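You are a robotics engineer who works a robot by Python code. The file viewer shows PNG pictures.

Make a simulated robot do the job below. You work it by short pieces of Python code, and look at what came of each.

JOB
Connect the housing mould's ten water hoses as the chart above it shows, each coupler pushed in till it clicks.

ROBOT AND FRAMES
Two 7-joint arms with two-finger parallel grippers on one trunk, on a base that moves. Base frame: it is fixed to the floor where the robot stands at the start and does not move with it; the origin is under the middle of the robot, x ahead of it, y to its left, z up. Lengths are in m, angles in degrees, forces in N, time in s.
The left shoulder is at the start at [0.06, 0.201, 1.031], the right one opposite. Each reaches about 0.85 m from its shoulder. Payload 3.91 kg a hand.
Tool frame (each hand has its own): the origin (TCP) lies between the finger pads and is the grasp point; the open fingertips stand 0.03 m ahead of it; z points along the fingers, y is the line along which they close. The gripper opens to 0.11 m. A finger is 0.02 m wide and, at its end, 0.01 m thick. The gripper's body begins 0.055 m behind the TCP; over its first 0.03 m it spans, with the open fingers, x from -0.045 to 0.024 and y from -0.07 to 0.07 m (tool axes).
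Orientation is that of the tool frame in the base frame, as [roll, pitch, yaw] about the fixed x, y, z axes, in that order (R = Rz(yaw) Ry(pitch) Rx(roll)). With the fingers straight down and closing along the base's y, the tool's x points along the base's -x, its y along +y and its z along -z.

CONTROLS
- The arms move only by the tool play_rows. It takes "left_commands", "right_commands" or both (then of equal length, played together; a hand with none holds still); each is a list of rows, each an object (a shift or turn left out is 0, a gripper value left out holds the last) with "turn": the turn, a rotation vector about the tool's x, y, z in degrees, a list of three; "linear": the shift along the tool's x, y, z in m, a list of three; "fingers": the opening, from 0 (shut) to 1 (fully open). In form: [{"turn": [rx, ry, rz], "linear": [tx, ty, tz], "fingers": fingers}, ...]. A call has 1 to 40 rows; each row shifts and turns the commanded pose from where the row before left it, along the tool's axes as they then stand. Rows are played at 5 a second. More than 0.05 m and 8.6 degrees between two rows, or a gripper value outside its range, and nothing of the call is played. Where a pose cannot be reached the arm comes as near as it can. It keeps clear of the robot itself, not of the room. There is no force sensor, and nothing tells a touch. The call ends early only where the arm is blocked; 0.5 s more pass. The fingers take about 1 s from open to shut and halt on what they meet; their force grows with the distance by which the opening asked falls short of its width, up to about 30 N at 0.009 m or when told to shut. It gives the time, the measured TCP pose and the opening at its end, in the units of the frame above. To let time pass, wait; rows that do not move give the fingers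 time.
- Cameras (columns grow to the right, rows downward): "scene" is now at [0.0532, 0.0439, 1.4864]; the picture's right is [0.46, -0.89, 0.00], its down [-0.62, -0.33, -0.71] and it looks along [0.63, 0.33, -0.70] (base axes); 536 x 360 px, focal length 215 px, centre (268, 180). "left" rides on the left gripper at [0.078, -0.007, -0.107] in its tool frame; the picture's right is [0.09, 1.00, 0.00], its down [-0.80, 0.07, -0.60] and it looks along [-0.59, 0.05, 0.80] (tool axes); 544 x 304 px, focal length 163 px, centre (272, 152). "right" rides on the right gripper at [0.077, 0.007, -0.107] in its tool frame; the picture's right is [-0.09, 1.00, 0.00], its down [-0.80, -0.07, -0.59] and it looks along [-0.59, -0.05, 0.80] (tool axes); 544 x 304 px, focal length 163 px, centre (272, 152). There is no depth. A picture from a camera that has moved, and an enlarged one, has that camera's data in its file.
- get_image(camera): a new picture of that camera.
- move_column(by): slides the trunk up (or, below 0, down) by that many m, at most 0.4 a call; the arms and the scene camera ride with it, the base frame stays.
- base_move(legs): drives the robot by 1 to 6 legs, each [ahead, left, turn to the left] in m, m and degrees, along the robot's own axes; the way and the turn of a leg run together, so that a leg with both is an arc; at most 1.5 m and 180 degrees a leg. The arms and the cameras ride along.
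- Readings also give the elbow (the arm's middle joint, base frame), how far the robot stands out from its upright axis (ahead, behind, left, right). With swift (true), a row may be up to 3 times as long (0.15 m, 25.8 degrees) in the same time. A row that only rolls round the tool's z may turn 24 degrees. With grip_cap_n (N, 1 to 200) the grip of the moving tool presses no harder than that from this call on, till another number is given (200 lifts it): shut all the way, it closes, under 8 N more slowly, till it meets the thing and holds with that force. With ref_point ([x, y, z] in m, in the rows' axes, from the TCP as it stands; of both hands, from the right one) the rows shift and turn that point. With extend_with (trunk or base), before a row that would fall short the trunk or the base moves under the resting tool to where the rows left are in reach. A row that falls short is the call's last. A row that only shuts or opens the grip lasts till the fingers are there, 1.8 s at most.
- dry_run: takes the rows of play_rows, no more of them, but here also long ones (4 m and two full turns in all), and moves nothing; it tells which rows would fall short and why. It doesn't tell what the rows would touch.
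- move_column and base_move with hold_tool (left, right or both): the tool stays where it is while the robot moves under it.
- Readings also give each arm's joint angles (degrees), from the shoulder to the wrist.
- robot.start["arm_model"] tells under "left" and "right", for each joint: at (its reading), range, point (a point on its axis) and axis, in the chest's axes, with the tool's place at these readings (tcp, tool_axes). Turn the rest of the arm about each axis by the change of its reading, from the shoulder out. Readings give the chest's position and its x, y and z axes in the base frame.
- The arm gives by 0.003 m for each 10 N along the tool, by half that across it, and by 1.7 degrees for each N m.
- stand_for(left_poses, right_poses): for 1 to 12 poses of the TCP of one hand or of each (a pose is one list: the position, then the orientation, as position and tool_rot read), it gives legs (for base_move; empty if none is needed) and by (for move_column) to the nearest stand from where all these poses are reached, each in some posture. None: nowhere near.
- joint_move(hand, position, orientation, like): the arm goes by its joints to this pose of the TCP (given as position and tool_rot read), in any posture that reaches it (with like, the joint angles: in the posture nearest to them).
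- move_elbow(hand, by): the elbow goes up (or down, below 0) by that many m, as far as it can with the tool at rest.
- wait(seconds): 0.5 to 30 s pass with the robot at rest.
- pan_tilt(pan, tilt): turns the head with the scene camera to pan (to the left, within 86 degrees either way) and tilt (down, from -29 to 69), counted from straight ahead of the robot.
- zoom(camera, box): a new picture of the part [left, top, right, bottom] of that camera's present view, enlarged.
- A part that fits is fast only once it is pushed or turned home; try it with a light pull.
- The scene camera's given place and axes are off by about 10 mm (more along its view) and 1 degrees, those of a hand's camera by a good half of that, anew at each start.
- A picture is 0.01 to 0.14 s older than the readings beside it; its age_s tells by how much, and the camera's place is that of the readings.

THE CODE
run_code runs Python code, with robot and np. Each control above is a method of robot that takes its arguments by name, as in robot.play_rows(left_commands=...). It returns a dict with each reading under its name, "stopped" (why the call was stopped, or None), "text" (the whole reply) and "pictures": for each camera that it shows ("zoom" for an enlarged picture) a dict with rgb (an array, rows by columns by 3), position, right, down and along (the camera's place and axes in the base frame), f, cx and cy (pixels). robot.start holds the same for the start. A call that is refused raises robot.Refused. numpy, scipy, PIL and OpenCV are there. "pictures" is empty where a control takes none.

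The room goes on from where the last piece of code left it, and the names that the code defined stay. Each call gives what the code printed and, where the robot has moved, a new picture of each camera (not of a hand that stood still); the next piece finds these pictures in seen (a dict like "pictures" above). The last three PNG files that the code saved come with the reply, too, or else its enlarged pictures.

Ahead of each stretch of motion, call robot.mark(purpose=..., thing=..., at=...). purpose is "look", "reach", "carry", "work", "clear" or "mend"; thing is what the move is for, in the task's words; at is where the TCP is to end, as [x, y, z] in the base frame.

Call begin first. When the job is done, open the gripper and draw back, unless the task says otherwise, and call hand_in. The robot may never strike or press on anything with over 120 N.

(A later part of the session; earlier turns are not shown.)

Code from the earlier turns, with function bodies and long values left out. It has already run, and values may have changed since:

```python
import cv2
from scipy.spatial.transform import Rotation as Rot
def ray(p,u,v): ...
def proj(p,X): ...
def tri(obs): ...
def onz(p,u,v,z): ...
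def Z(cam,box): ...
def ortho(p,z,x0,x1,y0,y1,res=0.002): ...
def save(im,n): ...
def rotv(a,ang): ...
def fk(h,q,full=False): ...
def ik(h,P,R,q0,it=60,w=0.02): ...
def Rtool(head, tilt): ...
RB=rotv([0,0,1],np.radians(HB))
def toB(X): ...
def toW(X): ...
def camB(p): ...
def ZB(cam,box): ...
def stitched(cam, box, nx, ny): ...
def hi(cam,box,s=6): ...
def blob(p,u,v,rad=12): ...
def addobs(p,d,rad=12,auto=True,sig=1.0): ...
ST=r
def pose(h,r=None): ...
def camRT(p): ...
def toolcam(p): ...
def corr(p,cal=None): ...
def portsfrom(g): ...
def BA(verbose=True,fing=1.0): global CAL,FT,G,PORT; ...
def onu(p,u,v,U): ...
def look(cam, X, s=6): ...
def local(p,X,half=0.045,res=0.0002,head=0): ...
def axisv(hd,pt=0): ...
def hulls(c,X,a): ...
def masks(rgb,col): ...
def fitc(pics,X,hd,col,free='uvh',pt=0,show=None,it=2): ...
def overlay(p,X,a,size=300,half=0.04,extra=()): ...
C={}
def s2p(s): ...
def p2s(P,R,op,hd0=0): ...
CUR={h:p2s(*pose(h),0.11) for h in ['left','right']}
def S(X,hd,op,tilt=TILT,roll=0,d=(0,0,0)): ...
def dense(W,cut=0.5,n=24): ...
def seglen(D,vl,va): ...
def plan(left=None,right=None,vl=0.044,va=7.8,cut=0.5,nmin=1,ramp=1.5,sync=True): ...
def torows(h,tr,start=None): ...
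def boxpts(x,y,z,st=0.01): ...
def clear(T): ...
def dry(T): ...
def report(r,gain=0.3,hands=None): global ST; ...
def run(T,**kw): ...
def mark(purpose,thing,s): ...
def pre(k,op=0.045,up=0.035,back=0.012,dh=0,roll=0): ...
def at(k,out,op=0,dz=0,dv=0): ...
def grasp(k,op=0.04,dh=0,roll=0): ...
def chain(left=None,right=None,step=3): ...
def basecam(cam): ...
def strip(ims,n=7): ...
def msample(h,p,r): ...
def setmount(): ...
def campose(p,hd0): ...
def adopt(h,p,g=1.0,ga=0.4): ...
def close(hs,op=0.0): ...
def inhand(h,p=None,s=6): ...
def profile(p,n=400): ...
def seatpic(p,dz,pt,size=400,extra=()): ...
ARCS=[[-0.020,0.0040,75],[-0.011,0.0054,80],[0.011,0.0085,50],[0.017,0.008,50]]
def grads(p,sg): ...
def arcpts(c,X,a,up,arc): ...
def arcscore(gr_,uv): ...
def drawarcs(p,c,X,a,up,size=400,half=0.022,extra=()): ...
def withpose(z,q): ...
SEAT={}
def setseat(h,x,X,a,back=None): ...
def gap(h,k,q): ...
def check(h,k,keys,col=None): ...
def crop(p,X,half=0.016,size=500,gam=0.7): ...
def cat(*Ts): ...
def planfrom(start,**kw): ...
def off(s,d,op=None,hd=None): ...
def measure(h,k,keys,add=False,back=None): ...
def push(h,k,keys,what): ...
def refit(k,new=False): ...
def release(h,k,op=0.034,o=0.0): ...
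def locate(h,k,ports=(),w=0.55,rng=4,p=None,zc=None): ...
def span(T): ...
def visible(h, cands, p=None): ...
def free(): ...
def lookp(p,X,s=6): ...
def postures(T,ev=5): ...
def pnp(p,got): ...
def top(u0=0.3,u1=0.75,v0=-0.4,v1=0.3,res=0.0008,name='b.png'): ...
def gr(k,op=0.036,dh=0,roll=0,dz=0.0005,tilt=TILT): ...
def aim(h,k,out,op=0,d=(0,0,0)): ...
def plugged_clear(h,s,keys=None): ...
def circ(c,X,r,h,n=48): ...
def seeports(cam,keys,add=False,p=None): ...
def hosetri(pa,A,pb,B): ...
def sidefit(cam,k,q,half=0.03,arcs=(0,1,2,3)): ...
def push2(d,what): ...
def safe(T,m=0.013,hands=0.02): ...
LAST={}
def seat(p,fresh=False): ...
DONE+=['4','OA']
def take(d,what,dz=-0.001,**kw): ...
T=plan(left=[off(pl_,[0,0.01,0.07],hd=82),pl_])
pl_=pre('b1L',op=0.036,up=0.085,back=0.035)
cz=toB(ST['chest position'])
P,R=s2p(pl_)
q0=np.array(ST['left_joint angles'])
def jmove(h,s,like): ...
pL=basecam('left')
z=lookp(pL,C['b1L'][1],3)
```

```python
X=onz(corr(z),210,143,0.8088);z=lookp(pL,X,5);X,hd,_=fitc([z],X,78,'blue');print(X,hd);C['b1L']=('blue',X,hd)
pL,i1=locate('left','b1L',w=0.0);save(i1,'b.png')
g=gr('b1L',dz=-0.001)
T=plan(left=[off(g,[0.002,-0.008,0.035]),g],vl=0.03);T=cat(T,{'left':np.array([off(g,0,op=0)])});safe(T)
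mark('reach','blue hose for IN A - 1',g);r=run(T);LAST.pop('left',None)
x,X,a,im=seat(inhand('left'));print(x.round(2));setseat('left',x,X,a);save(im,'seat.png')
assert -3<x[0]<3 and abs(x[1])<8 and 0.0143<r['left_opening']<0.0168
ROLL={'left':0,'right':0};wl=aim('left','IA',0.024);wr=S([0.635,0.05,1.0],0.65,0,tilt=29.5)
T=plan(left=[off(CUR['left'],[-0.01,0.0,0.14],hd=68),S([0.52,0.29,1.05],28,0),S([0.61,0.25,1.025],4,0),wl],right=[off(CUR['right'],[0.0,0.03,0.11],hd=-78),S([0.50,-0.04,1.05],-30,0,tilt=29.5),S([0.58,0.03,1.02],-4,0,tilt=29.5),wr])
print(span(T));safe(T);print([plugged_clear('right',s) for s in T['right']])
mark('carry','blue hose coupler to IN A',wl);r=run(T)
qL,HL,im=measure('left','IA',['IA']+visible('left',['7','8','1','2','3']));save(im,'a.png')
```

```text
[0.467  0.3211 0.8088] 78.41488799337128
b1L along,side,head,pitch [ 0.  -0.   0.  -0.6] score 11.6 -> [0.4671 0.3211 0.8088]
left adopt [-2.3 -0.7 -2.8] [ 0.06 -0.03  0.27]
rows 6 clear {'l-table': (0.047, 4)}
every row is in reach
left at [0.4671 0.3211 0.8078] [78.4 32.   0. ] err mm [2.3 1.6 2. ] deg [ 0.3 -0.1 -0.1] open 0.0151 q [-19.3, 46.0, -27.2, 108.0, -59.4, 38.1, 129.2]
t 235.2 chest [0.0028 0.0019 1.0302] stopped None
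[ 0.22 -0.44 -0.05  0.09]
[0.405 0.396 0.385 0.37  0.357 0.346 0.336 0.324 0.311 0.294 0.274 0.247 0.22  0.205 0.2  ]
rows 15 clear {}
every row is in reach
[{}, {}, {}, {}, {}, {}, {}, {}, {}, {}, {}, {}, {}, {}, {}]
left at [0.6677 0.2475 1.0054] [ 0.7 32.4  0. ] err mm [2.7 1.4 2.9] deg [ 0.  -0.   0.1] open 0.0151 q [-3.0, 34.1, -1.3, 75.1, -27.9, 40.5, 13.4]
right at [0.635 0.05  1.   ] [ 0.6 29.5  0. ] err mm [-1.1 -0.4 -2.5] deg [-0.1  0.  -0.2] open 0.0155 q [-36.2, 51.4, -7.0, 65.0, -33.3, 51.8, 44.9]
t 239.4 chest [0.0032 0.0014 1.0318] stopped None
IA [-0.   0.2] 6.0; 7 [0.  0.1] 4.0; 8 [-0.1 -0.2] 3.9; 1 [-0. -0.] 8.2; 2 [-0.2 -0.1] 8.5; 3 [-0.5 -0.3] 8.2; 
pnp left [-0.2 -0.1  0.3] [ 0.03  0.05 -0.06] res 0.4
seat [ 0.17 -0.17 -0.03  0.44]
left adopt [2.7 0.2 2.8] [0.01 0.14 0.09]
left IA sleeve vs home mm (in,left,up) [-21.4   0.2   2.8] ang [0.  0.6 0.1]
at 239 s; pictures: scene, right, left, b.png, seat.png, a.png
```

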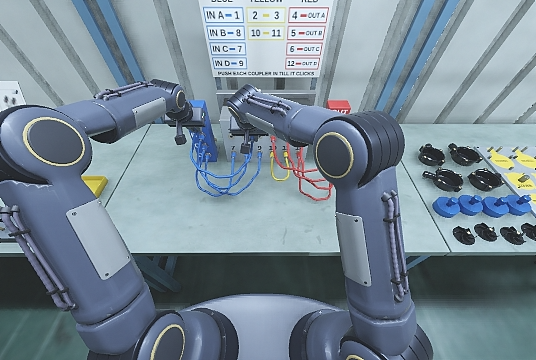

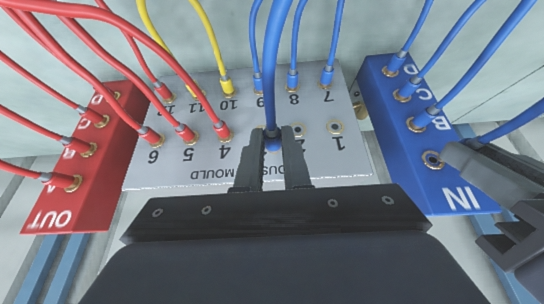

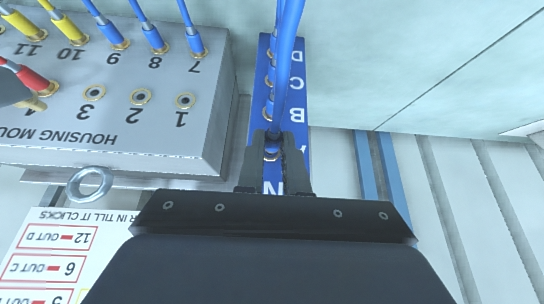

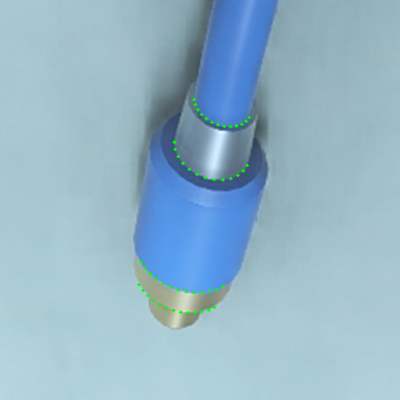

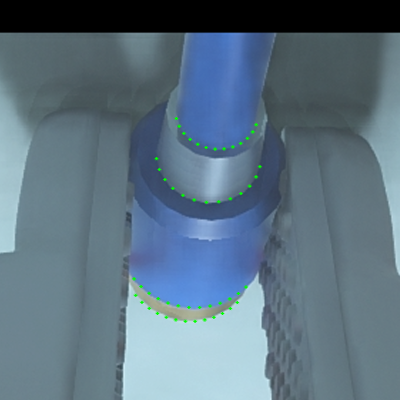

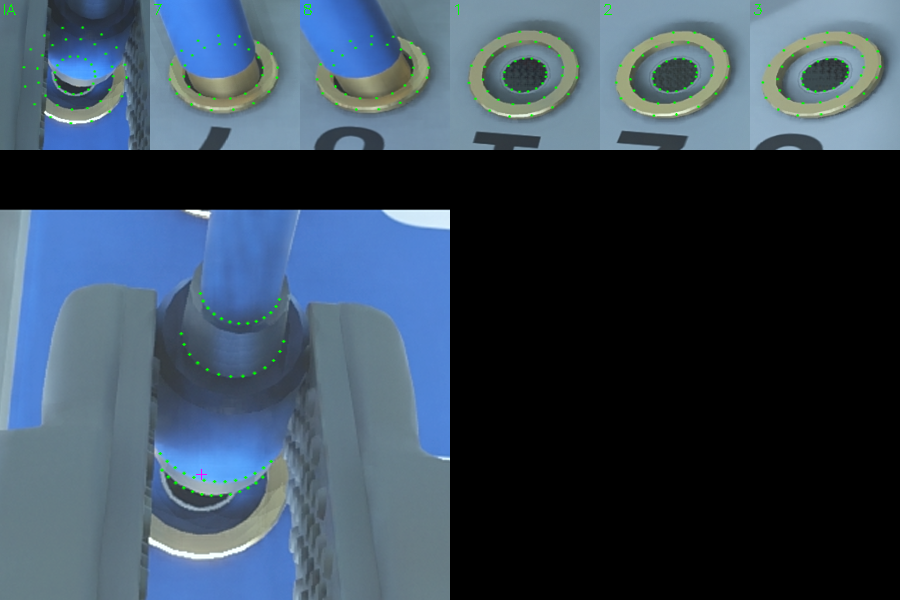

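```python
PUSH=[0.0195,0.015,0.007,0.002,-0.003,-0.0075,-0.0075,-0.002,0.003]
Q=push2({'left':('IA',['7','8','1','2','3'])},'blue hose coupler into IN A')
e=Q['left'][1][0];assert e>-0.0018
DONE.append('IA')
qR,HR,im=measure('right','1',visible('right',['1','4','5','7','8','IB','IC','OB','OA']))
rl=release('left','IA',o=-e+0.0004);pk=S([0.60,0.37,1.07],-12,0.036);wr=aim('right','1',0.026)
T=planfrom({'left':rl[-1]},left=[off(rl[-1],[-0.035,0.003,0.055]),off(pk,[0.015,-0.02,0],hd=-6),pk],
  right=[off(CUR['right'],[0,0.005,0]),off(wr,[-0.018,-0.02,0.015]),wr])
safe(cat({'left':rl},T,{'right':np.array([aim('right','1',0)])}));print([plugged_clear('right',s) for s in T['right']])
mark('clear','blue hose coupler in IN A',pk);run({'left':rl})
mark('carry','blue hose coupler to socket 1',wr);r=run(T)
qR,HR,im=measure('right','1',['1']+visible('right',['2','3','4','5','8','9','IB','IC','10']));save(im,'b.png')
```

```text
left at [0.6887 0.2477 1.0054] [ 0.7 32.2  0. ] err mm [ 1.7  1.1 -0.1] deg [ 0.1 -0.1  0.3] open 0.0151 q [-2.6, 37.6, -0.9, 69.5, -27.2, 42.8, 12.1]
t 241.5 chest [0.0037 0.0021 1.0313] stopped None
7 [1.1 0.7] 3.8; 8 [1.  0.6] 3.7; 1 [1.1 0.7] 8.3; 2 [0.9 0.7] 8.2; 3 [0.6 0.6] 7.9; 
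pnp left [-1.2 -0.7  0.3] [ 0.04  0.03 -0.02] res 0.6
seat [ 0.16  0.85 -0.03 -0.01]
left IA sleeve vs home mm (in,left,up) [-1.5 -0.   0.4] ang [0.1 0.1 0.2]
1 [1.  1.4] 8.2; 5 [1.7 1.5] 4.3; 7 [ 2.2 -2.8] 3.9; 8 [ 1.3 -2.5] 4.0; IB [0.9 1.4] 4.9; IC [1.1 1.4] 4.7; OB [3.1 1.2] 4.2; OA [3.3 0.9] 4.6; 
pnp right [-0.7 -1.7 -0.8] [-0.15 -0.13  0.01] res 10.1
drop 7
pnp right [-0.5 -1.4 -0.8] [-0.04 -0.16 -0.  ] res 10.2
drop 8
pnp right [-0.5 -1.1 -0.8] [ 0.05 -0.17 -0.01] res 0.4
seat [ 1.56  2.68  0.19 -1.09]
right adopt [-1.5  0.4 -1.8] [-0.2  -0.11 -0.14]
right 1 sleeve vs home mm (in,left,up) [-59.6 -86.6  53.5] ang [-0.2 -2.6 -0.1]
rows 9 clear {'l-mould': (0.037, 1), 'l-IN': (0.034, 1), 'r-mould': (0.018, 8), 'r-IN': (0.02, 8)}
every row is in reach
[{}, {}, {}, {}, {}, {}]
left at [0.6898 0.2478 1.0054] [ 0.7 32.2  0. ] err mm [-0.3 -0.1  0.9] deg [ 0.2 -0.1  0.2] open 0.034 q [-2.7, 37.7, -1.0, 69.6, -27.2, 42.7, 12.2]
t 242.6 chest [0.0031 0.0005 1.0323] stopped None
left at [0.6  0.37 1.07] [-12.  32.   0.] err mm [-0.8 -0.4  2.1] deg [-0.2  0.2 -0.1] open 0.0383 q [19.7, 20.7, 8.8, 74.6, -8.9, 51.9, -26.9]
right at [0.6661 0.1374 0.9447] [ 0.7 29.3  0. ] err mm [-0.8  1.7  0.6] deg [ 0.3 -0.1  0.2] open 0.0155 q [-38.0, 70.1, -5.9, 42.7, -31.6, 56.9, 45.6]
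t 244.3 chest [0.0029 0.0011 1.0323] stopped None
1 [0.3 1. ] 6.6; 3 [1.5 1.1] 8.8; 4 [2.2 1.2] 4.1; 5 [2.8 1.3] 4.1; 8 [-0.8 -1.9] 3.9; 9 [1.3 1.9] 4.2; IB [-1.   0.9] 5.0; IC [-1.   1.4] 5.0; 10 [1.7 1.9] 4.1; 
pnp right [ 0.  -1.1 -2.1] [-0.03 -0.07  0.1 ] res 10.8
drop 8
pnp right [-0.2 -0.9 -2.1] [ 0.05 -0.04  0.08] res 0.3
seat [ 1.56  3.11  0.17 -0.9 ]
right adopt [-1.5  0.1  1.2] [ 0.3  -0.11  0.17]
right 1 sleeve vs home mm (in,left,up) [-27.5   0.1   1.2] ang [ 0.3 -2.8  0.2]
at 244 s; pictures: scene, right, left, a.png, b.png
```

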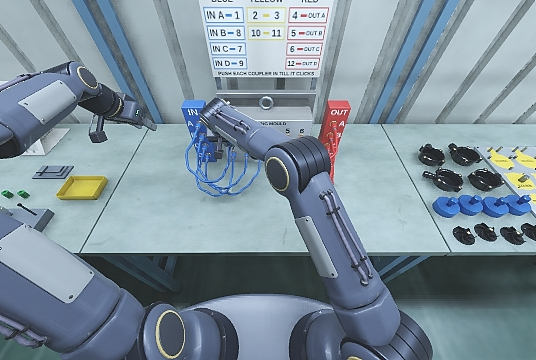

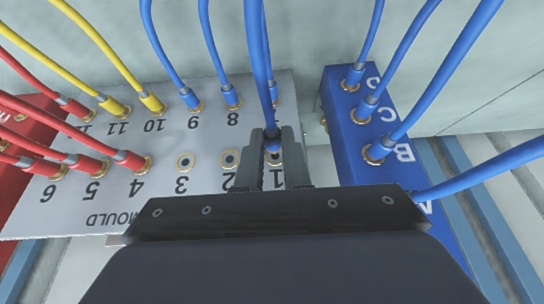

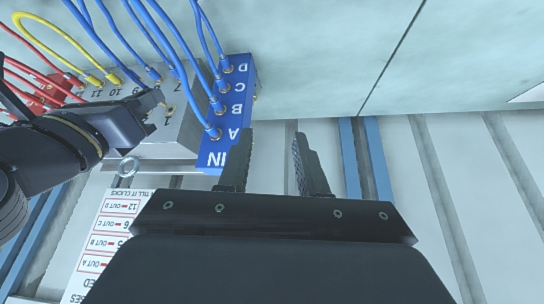

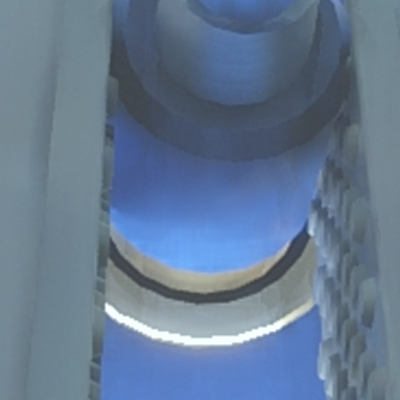

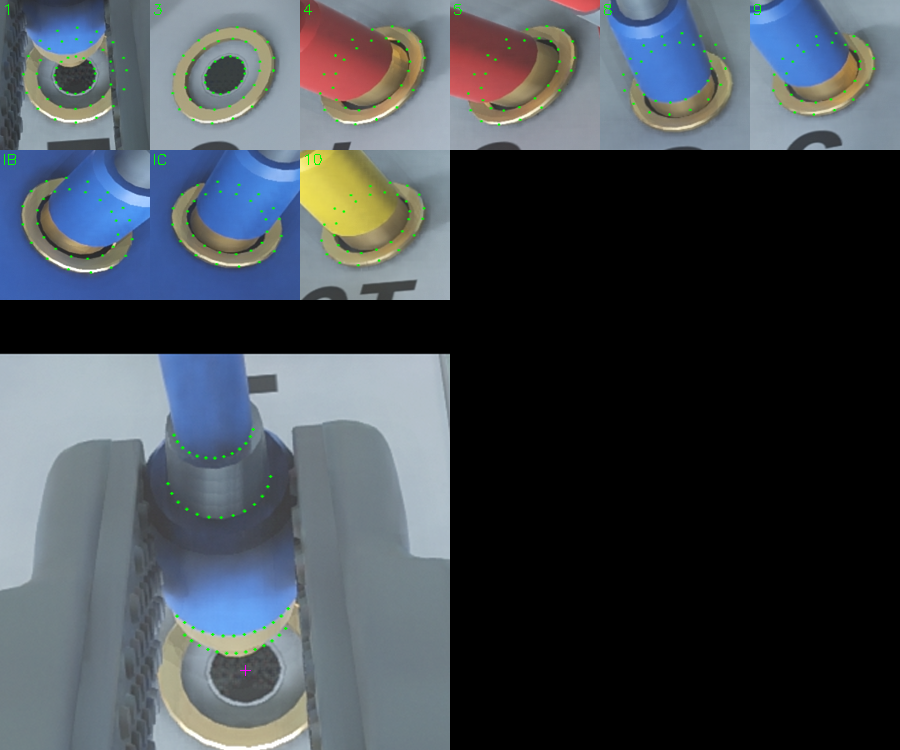

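```python
pL=basecam('left');g,_=seeports('left',['1','IA','IB','IC','ID'],p=pL);qL=pnp(pL,g)
i1=sidefit('left','IA',qL)
P,R=s2p(campose(qR,0));Xw=P+R@SEAT['right'][0];aw=R@SEAT['right'][1]
sv=withpose(lookp(qL,Xw,6),qL);cs=corr(sv);gs=grads(sv,1.0);los=Xw-corr(qR)['position'];los/=np.linalg.norm(los);up=cs['position']-Xw
sc=sorted((round(sum(arcscore(gs,arcpts(cs,Xw+los*d,aw,up,arc)) for arc in ARCS[:2]),2),round(d*1000,1)) for d in np.arange(-0.006,0.0061,0.00025));print(sc[-6:])
d=sc[-1][1]/1000
save(np.hstack([i1,drawarcs(sv,cs,Xw+los*d,aw,up,400,0.04,[Xw+los*d+aw*0.028]),overlay(sv,Xw+los*d,aw,400,0.04)]),'a.png')
```

```text
1 [ 0.1 -0.6] 8.2; IA [ 0.5 -0.3] 4.7; IB [ 0.4 -0.3] 4.8; IC [ 0.3 -0.4] 4.9; ID [ 0.2 -0.4] 4.6; 
pnp left [-0.4  0.1  0.1] [-0.03  0.01 -0.02] res 0.5
IA out,pitch,yaw [-0.7  1.3 -0.2] score 11.9
[(np.float64(2.48), np.float64(0.3)), (np.float64(2.56), np.float64(3.0)), (np.float64(2.62), np.float64(4.0)), (np.float64(2.69), np.float64(3.3)), (np.float64(2.8), np.float64(3.8)), (np.float64(2.82), np.float64(3.5))]
at 244 s; pictures: a.png
```

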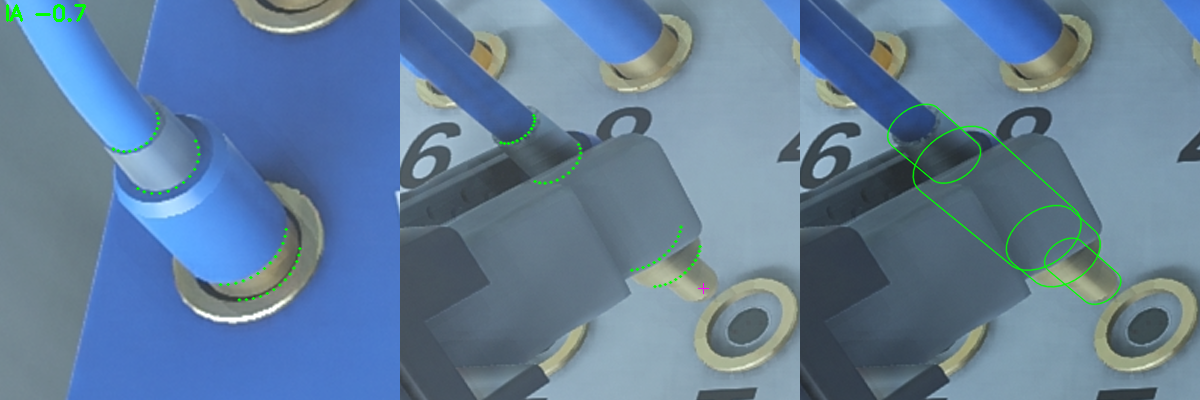

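```python
Xin,a_,pt_=SEAT['right'];SEAT['right']=(Xin+R.T@los*0.003,a_,pt_);gap('right','1',qR)
PUSH=[0.020,0.014,0.007,0.002,-0.003,-0.0075,-0.0075,-0.002,0.003]
Q=push2({'right':('1',['3','4','5','IB','IC'])},'blue hose coupler into socket 1')
```

```text
right 1 sleeve vs home mm (in,left,up) [-24.9  -0.   -0.2] ang [ 0.3 -2.8  0.2]
right at [0.6865 0.1378 0.9462] [ 0.7 28.9  0. ] err mm [ 3.3  1.9 -0.4] deg [-0.2  0.3  0.1] open 0.0154 q [-36.0, 75.5, -5.1, 31.3, -30.5, 61.6, 41.5]
t 246.4 chest [0.0026 0.0016 1.0306] stopped None
3 [0.7 0.6] 8.9; 4 [1.1 0.8] 4.0; 5 [1.4 0.9] 3.9; IB [-0.6  0.4] 4.9; IC [-0.7  0.6] 5.0; 
pnp right [-0.  -0.4 -1. ] [ 0.03 -0.02  0.1 ] res 0.2
seat [ 1.29  3.03  0.19 -0.41]
right 1 sleeve vs home mm (in,left,up) [-0.1  0.2 -0.2] ang [-0.1 -2.8  0.1]
at 246 s; pictures: scene, right, left, a.png
```

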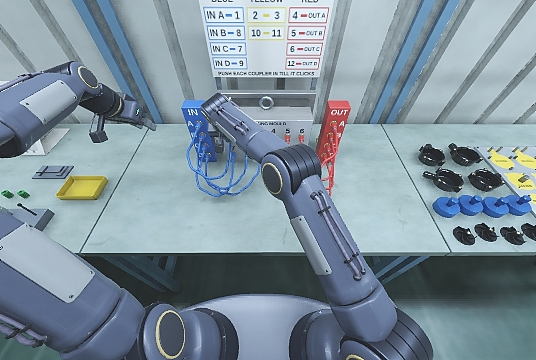

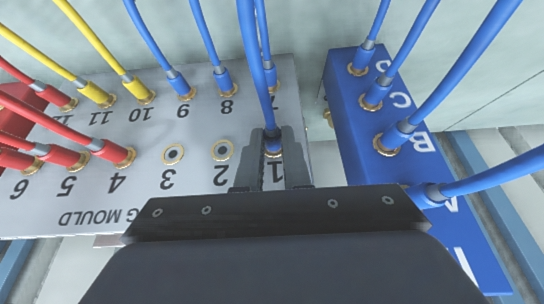

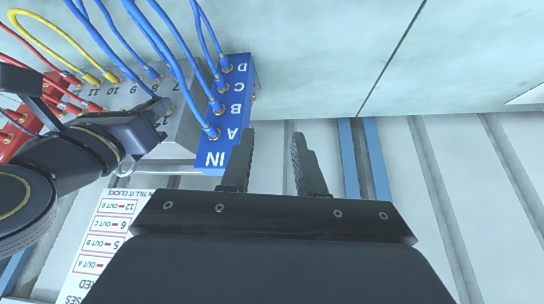

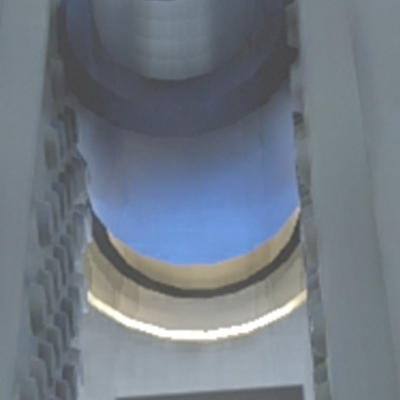

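```python
DONE.append('1')
rr=release('right','1',o=0.0003);pk=S([0.45,-0.30,1.0],0,0.036)
T=planfrom({'right':rr[-1]},right=[off(rr[-1],[-0.04,0,0.06]),S([0.53,-0.02,1.07],0,0.036),pk]);safe(cat({'right':rr},T))
mark('clear','blue hose coupler in socket 1',pk);run({'right':rr});r=run(T)
z=hi('left',[130,20,544,200],2.6);save(z['rgb'][::-1,::-1].copy(),'a.png')
z=hi('right',[0,0,544,200],2);save(z['rgb'][::-1,::-1].copy(),'b.png')
```

```text
rows 17 clear {'r-mould': (0.02, 0), 'r-IN': (0.022, 0)}
every row is in reach
right at [0.6892 0.1378 0.9462] [ 0.7 28.9  0. ] err mm [2.6 0.7 0.4] deg [-0.2  0.3 -0. ] open 0.0338 q [-35.9, 76.0, -5.1, 30.4, -30.4, 62.0, 41.2]
t 247.2 chest [0.0021 0.0016 1.0307] stopped None
right at [ 0.45 -0.3   1.  ] [ 0. 32.  0.] err mm [ 2.3  1.7 -1. ] deg [0.1 0.2 0.1] open 0.0363 q [-15.6, -0.8, -23.1, 119.4, -27.1, 28.5, 6.6]
t 251.2 chest [0.0027 0.0008 1.0308] stopped None
at 251 s; pictures: scene, right, a.png, b.png
```

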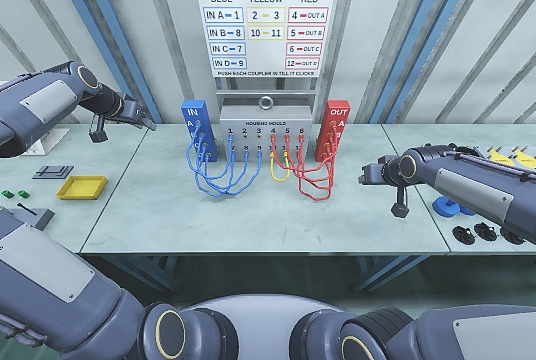

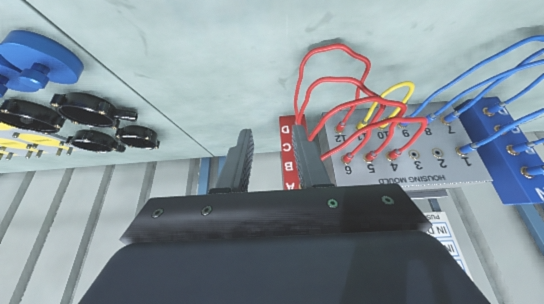

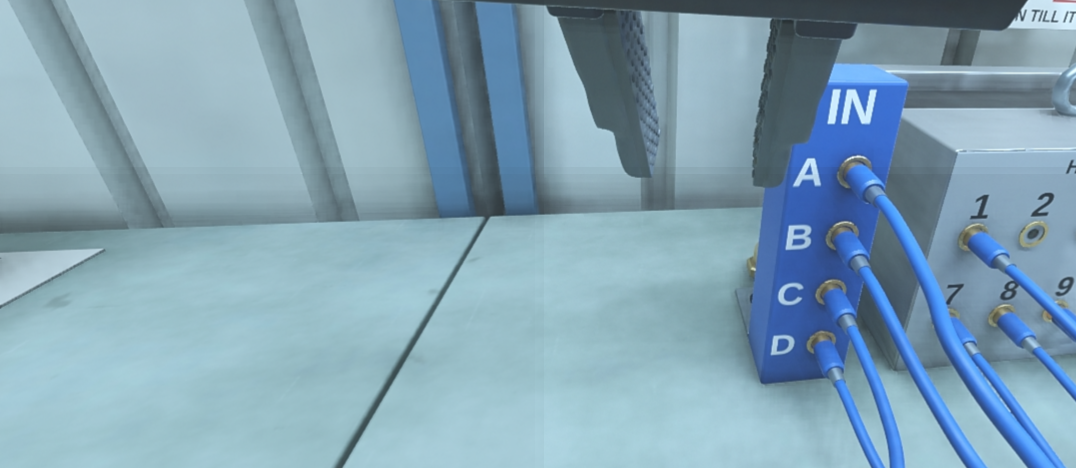

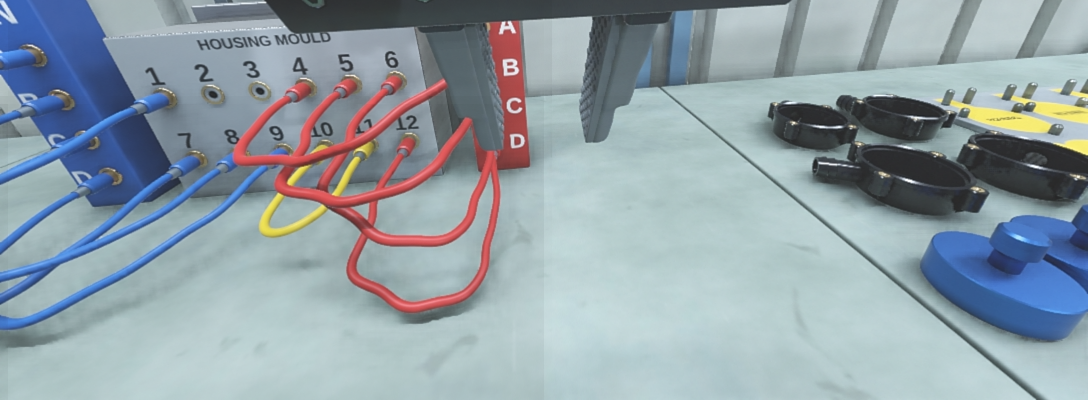

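```python
robot.mark(purpose='look',thing='second yellow hose',at=[float(x) for x in toW(s2p(CUR['right'])[0])])
r=robot.pan_tilt(pan=0,tilt=12)
z=hi('scene',[0,0,536,360],2);save(z['rgb'],'a.png')
```

```text
at 253 s; pictures: scene, a.png
```

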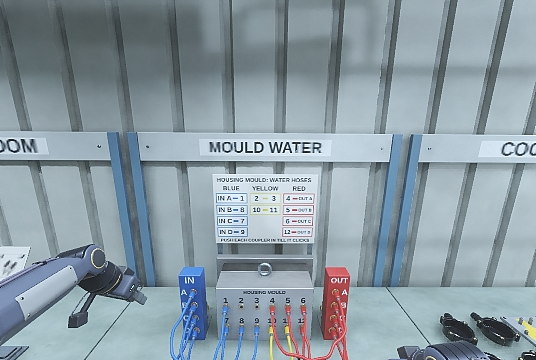

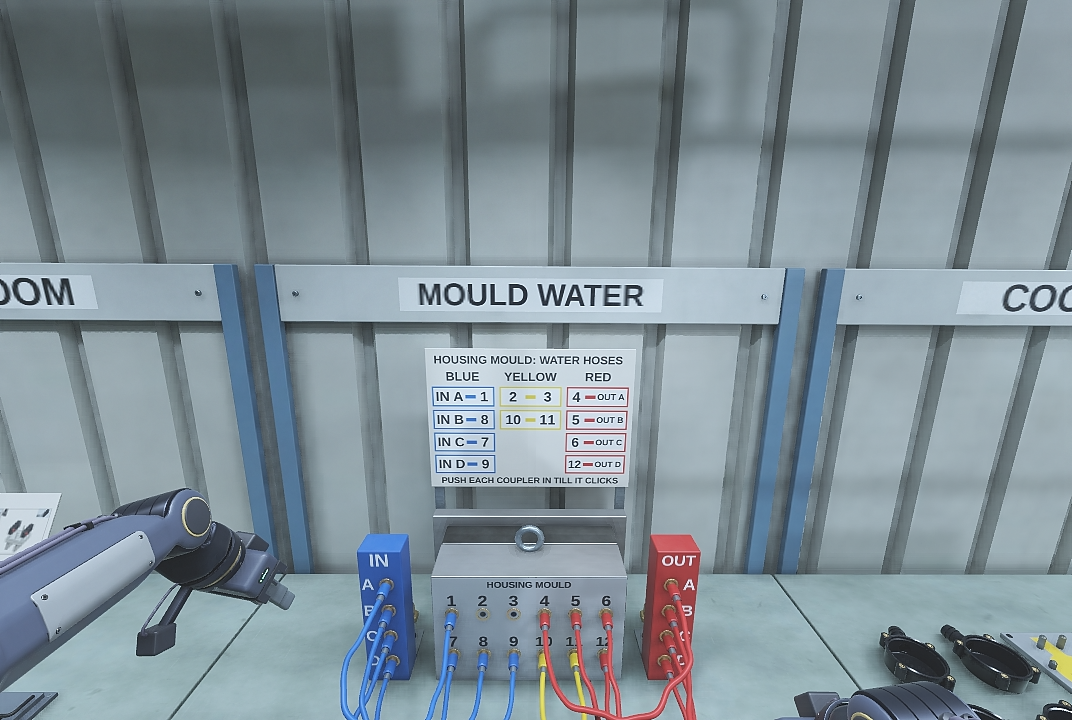

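```python
r=robot.pan_tilt(pan=-80,tilt=35)
p=basecam('scene');save(cv2.resize(p['rgb'],None,fx=2,fy=2,interpolation=cv2.INTER_CUBIC),'a.png')
z=hi('scene',[110,55,310,215],5.5);save(z['rgb'],'b.png')
z=hi('scene',[310,40,536,200],5);save(z['rgb'],'c.png')
```

```text
at 255 s; pictures: scene, a.png, b.png, c.png
```

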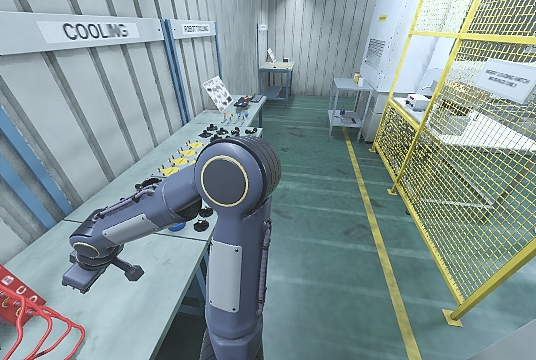

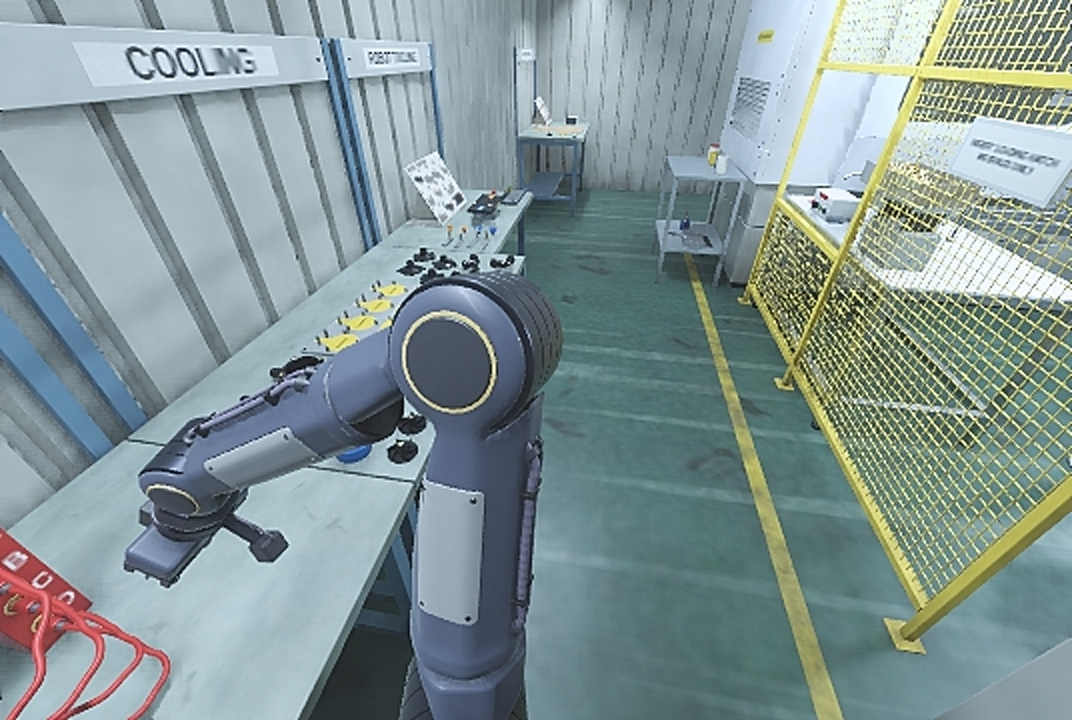

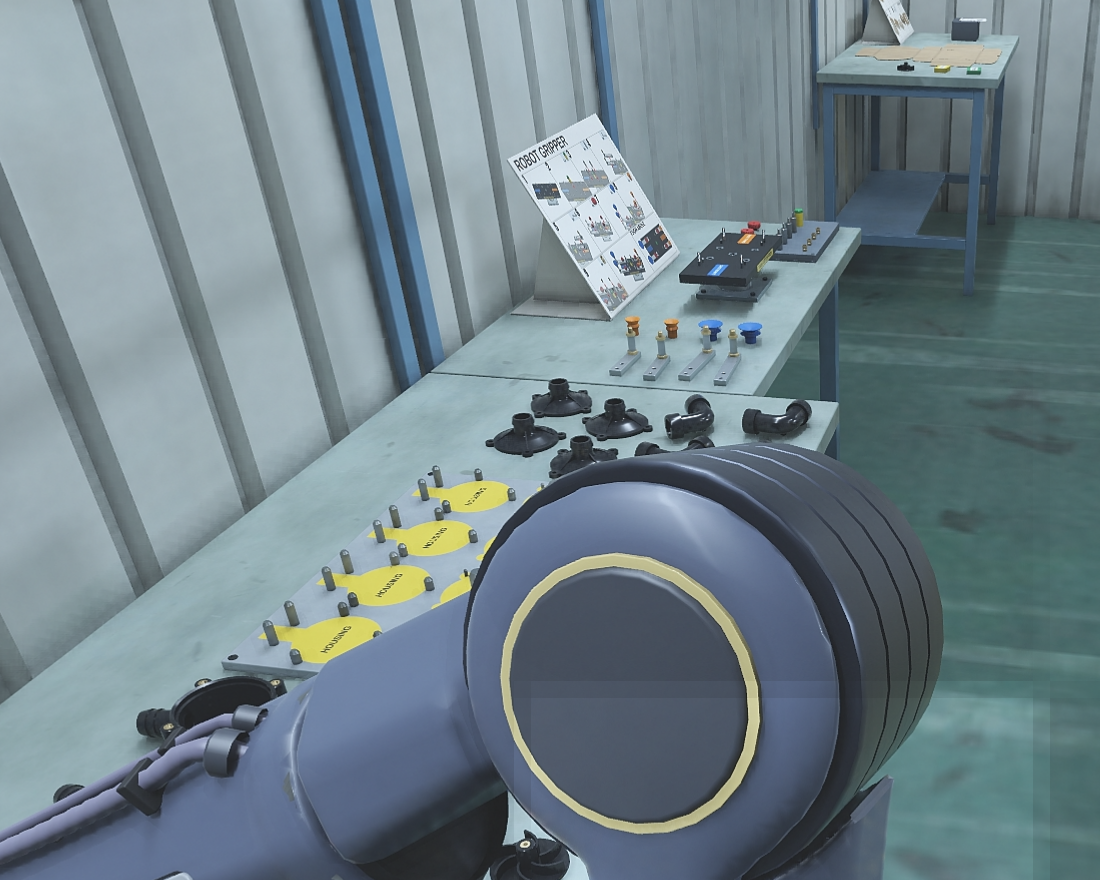

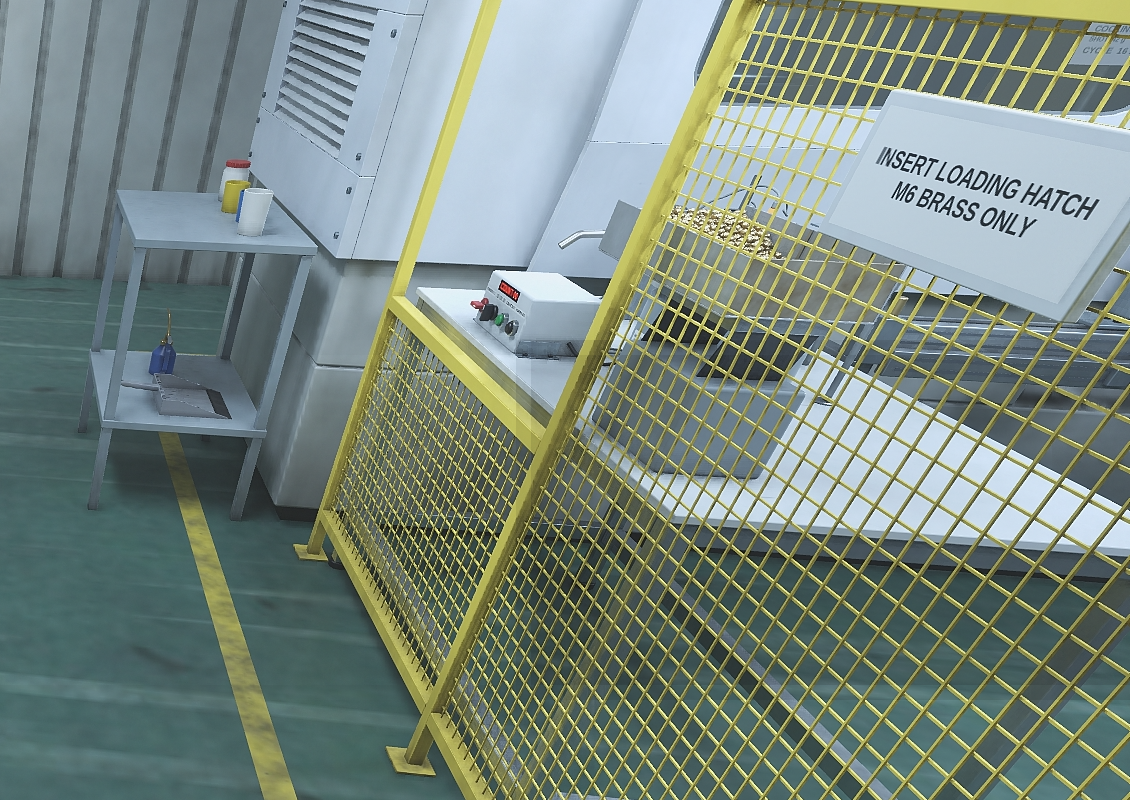

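```python
r=robot.pan_tilt(pan=-86,tilt=69)
z=hi('scene',[0,0,536,360],2);save((255*(z['rgb']/255.)**0.7).astype(np.uint8),'a.png')
sp=robot.start['pictures']
save(np.vstack([(255*(cv2.resize(sp[k]['rgb'][:170],None,fx=2,fy=2,interpolation=cv2.INTER_CUBIC)/255.)**0.5).astype(np.uint8) for k in ['left','right']]),'b.png')
save((255*(cv2.resize(sp['scene']['rgb'],None,fx=2,fy=2,interpolation=cv2.INTER_CUBIC)/255.)**0.6).astype(np.uint8),'c.png')
```

```text
at 256 s; pictures: scene, a.png, b.png, c.png
```

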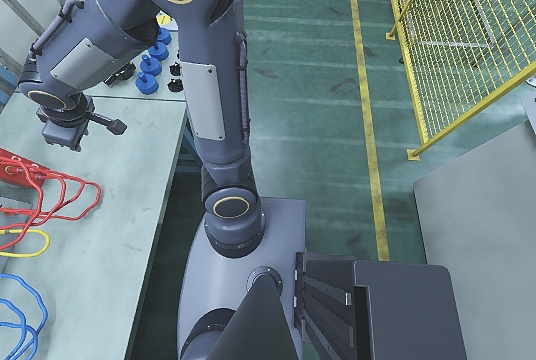

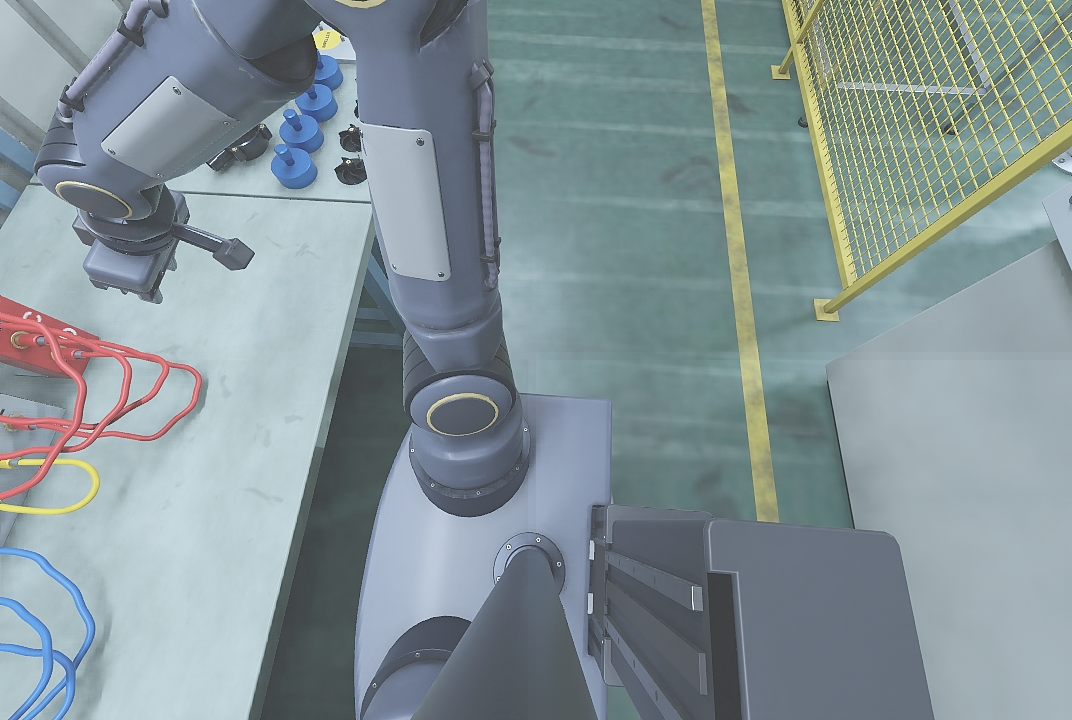

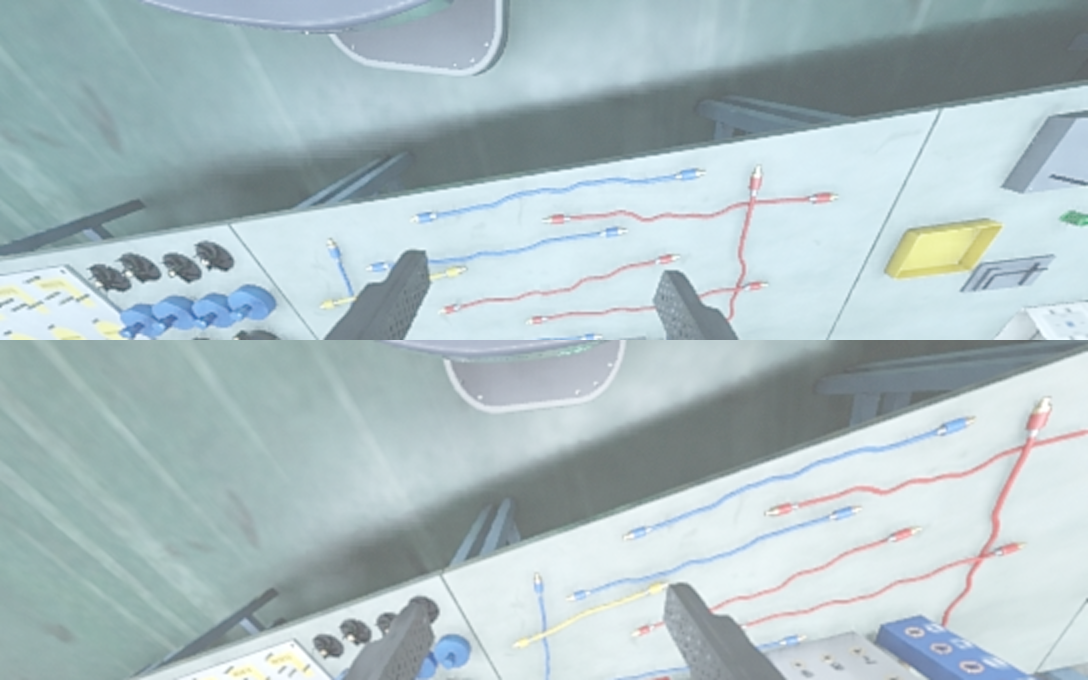

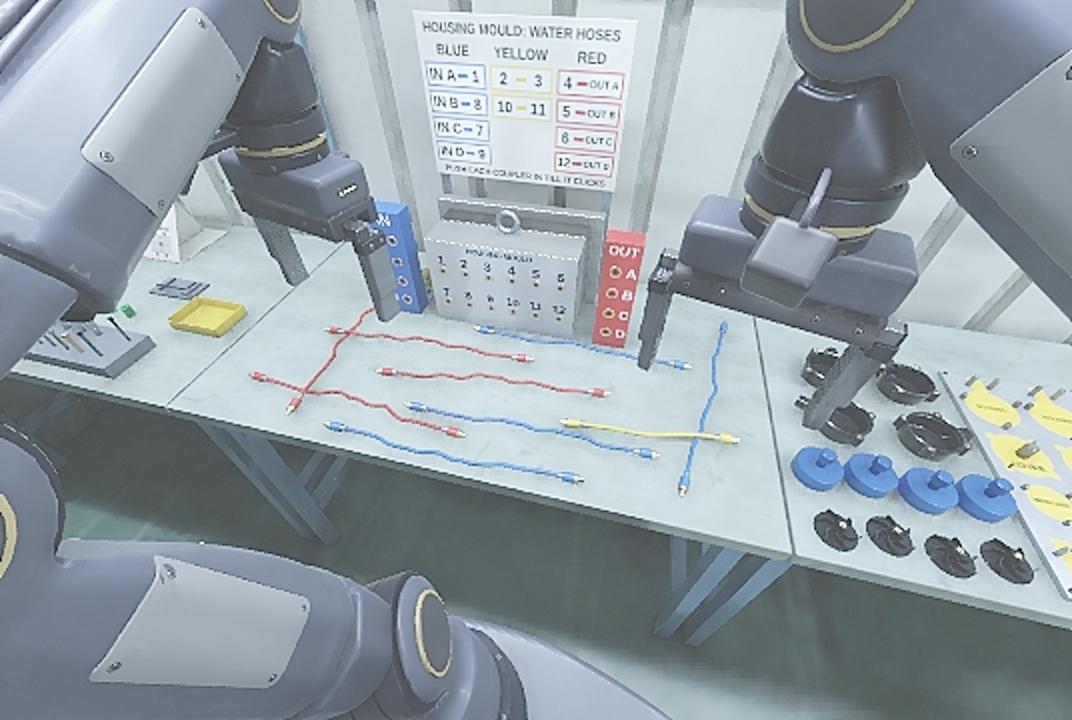

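```python
def resync(r):
    global ST;ST=r
    for h in CUR:CUR[h]=p2s(*pose(h,r),CUR[h][6],CUR[h][3])
    print(r['stopped'],'chest',toB(r['chest position']),r['robot x, y, heading'],r['trunk travel left (down, up)'],{h:CUR[h].round(3) for h in CUR})
lk=S([0.91,0.31,1.13],-45,0.036,tilt=85,roll=85)
mark('look','second yellow hose, in the slot behind the mould',lk)
r=robot.pan_tilt(pan=0,tilt=55)
r=robot.move_column(by=0.105);r=robot.base_move(legs=[[0.14,0,0]]);resync(r)
T=plan(left=[S([0.83,0.36,1.16],-30,0.036,tilt=60,roll=45),lk]);dry(T);postures(T,3)
```

```text
None chest [0.1431 0.0007 1.1348] [0.1641, 0.3395, 13.4] [-0.58, 0.01] {'left': array([  0.74 ,   0.373,   1.177, -11.755,  31.8  ,  -0.17 ,   0.036]), 'right': array([ 0.594, -0.298,  1.104,  0.203, 32.2  ,  0.085,  0.036])}
rows 17 clear {'l-IN': (0.024, 13)}
every row is in reach
left 2 [  0.77   0.37   1.17 -17.09] [ 20.  20.  10.  81. -16.  35. -32.] elb [0.31 0.35 1.42] 0.0
left 5 [  0.8    0.36   1.17 -23.92] [ 27.  23.  17.  88. -18.  12. -48.] elb [0.32 0.36 1.41] 0.0
left 8 [  0.83   0.35   1.16 -30.4 ] [ 48.  35.  44.  88. -28.  -2. -69.] elb [0.33 0.43 1.35] 0.0
left 11 [  0.87   0.34   1.15 -36.56] [ 60.  62.  76.  80. -52.   7. -92.] elb [0.35 0.5  1.19] 0.0
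left 14 [  0.9    0.32   1.13 -42.53] [  53.   88.  106.   62.  -55.   36. -136.] elb [0.41 0.46 1.05] 0.2
left 16 [  0.91   0.31   1.13 -45.  ] [  47.   91.  112.   50.  -51.   47. -153.] elb [0.43 0.43 1.05] 0.0
at 261 s; pictures: scene, right, left
```

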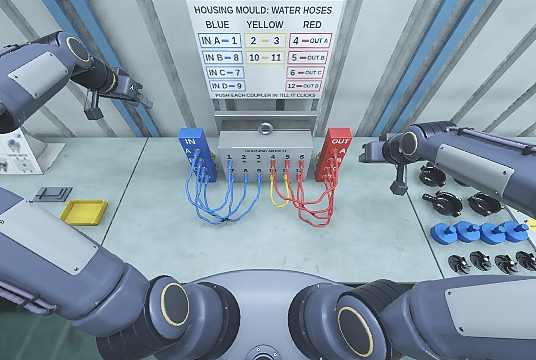

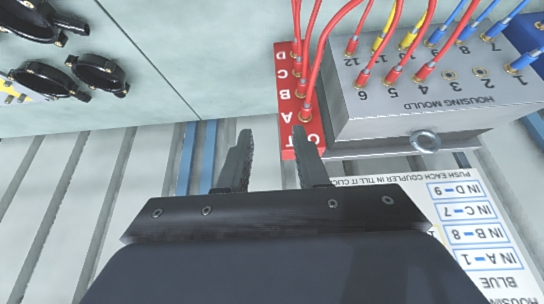

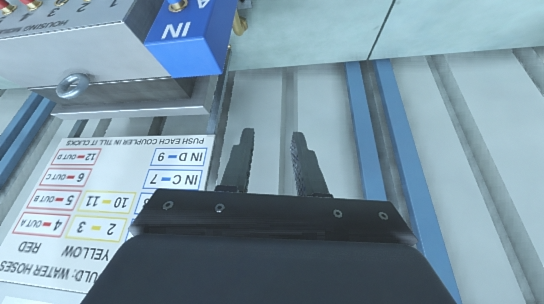

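```python
lk=S([0.842,0.375,0.995],-135,0.036,tilt=-15)
T=plan(left=[S([0.80,0.39,1.10],-85,0.036,tilt=5),lk]);safe(T);postures(T,3)
mark('look','second yellow hose, in the slot behind the mould',lk);r=run(T)
pL=basecam('left');print(corr(pL)['position']);z=lookp(pL,[0.93,0.1,0.8],3);save(cv2.resize(z['rgb'],None,fx=2,fy=2,interpolation=cv2.INTER_CUBIC),'a.png')
```

```text
rows 19 clear {'l-IN': (0.032, 18), 'l-chart': (0.026, 18)}
left hand would fall short: row 11 (row 11: joint 4 at its end (1 is at the shoulder); short by 0.01 m and 6.0 degrees; another posture of the arm reaches the last pose; with extend_with the robot looks for a place from which the rows are in reach)
Traceback (most recent call last):
  File "code120", line 3, in <module>
    T=plan(left=[S([0.80,0.39,1.10],-85,0.036,tilt=5),lk]);safe(T);postures(T,3)
                                                           ~~~~^^^
  File "code83", line 6, in safe
    assert 'every row is in reach' in r['text'],'reach'
           ^^^^^^^^^^^^^^^^^^^^^^^^^^^^^^^^^^^^
AssertionError: reach
at 261 s; pictures: scene
```

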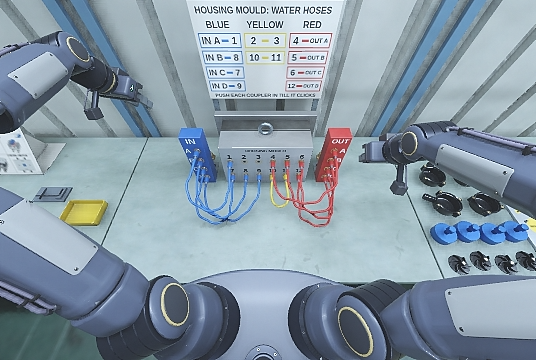

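```python
lk=S([0.835,0.375,0.99],-135,0.036,tilt=-15)
T=plan(left=[S([0.755,0.40,1.06],-85,0.036,tilt=2),lk]);dry(T);postures(T,3);safe(T)
mark('look','second yellow hose, in the slot behind the mould',lk);r=run(T)
pL=basecam('left');print(corr(pL)['position']);z=lookp(pL,[0.93,0.1,0.8],3);save(cv2.resize(z['rgb'],None,fx=2,fy=2,interpolation=cv2.INTER_CUBIC),'a.png')
```

```text
rows 19 clear {'l-IN': (0.026, 18), 'l-chart': (0.029, 18)}
every row is in reach
left 2 [  0.74   0.38   1.15 -27.45] [ 24.  29.  13.  63.  -9.  65. -43.] elb [0.35 0.36 1.39] 0.0
left 5 [  0.75   0.39   1.12 -48.38] [ 23.  39.  15.  50. -14.  79. -62.] elb [0.4  0.37 1.35] 0.0
left 8 [  0.75   0.39   1.09 -69.37] [ 20.  48.  14.  40. -22.  88. -81.] elb [0.44 0.36 1.32] 0.0
left 11 [  0.77   0.39   1.05 -90.5 ] [ 17.  54.  13.  36. -30.  88. -99.] elb [0.46 0.34 1.3 ] 0.0
left 14 [   0.8     0.39    1.02 -111.81] [  15.   57.   13.   37.  -37.   81. -116.] elb [0.48 0.33 1.28] 0.0
left 17 [   0.83    0.38    0.99 -132.62] [  14.   60.   14.   40.  -43.   70. -131.] elb [0.49 0.33 1.27] 0.0
left 18 [   0.84    0.38    0.99 -135.  ] [  14.   60.   14.   41.  -43.   69. -133.] elb [0.49 0.33 1.27] 0.1
rows 19 clear {'l-IN': (0.026, 18), 'l-chart': (0.029, 18)}
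every row is in reach
left at [0.835 0.375 0.99 ] [-135.  -15.    0.] err mm [ 1.3 -2.  -0.1] deg [-0.1 -0.1  0. ] open 0.0349 q [13.2, 59.5, 12.6, 41.5, -42.7, 68.0, -132.9]
t 265.6 chest [0.1428 0.0004 1.1348] stopped None
[0.8631 0.4103 1.1364]
at 266 s; pictures: scene, left, a.png
```

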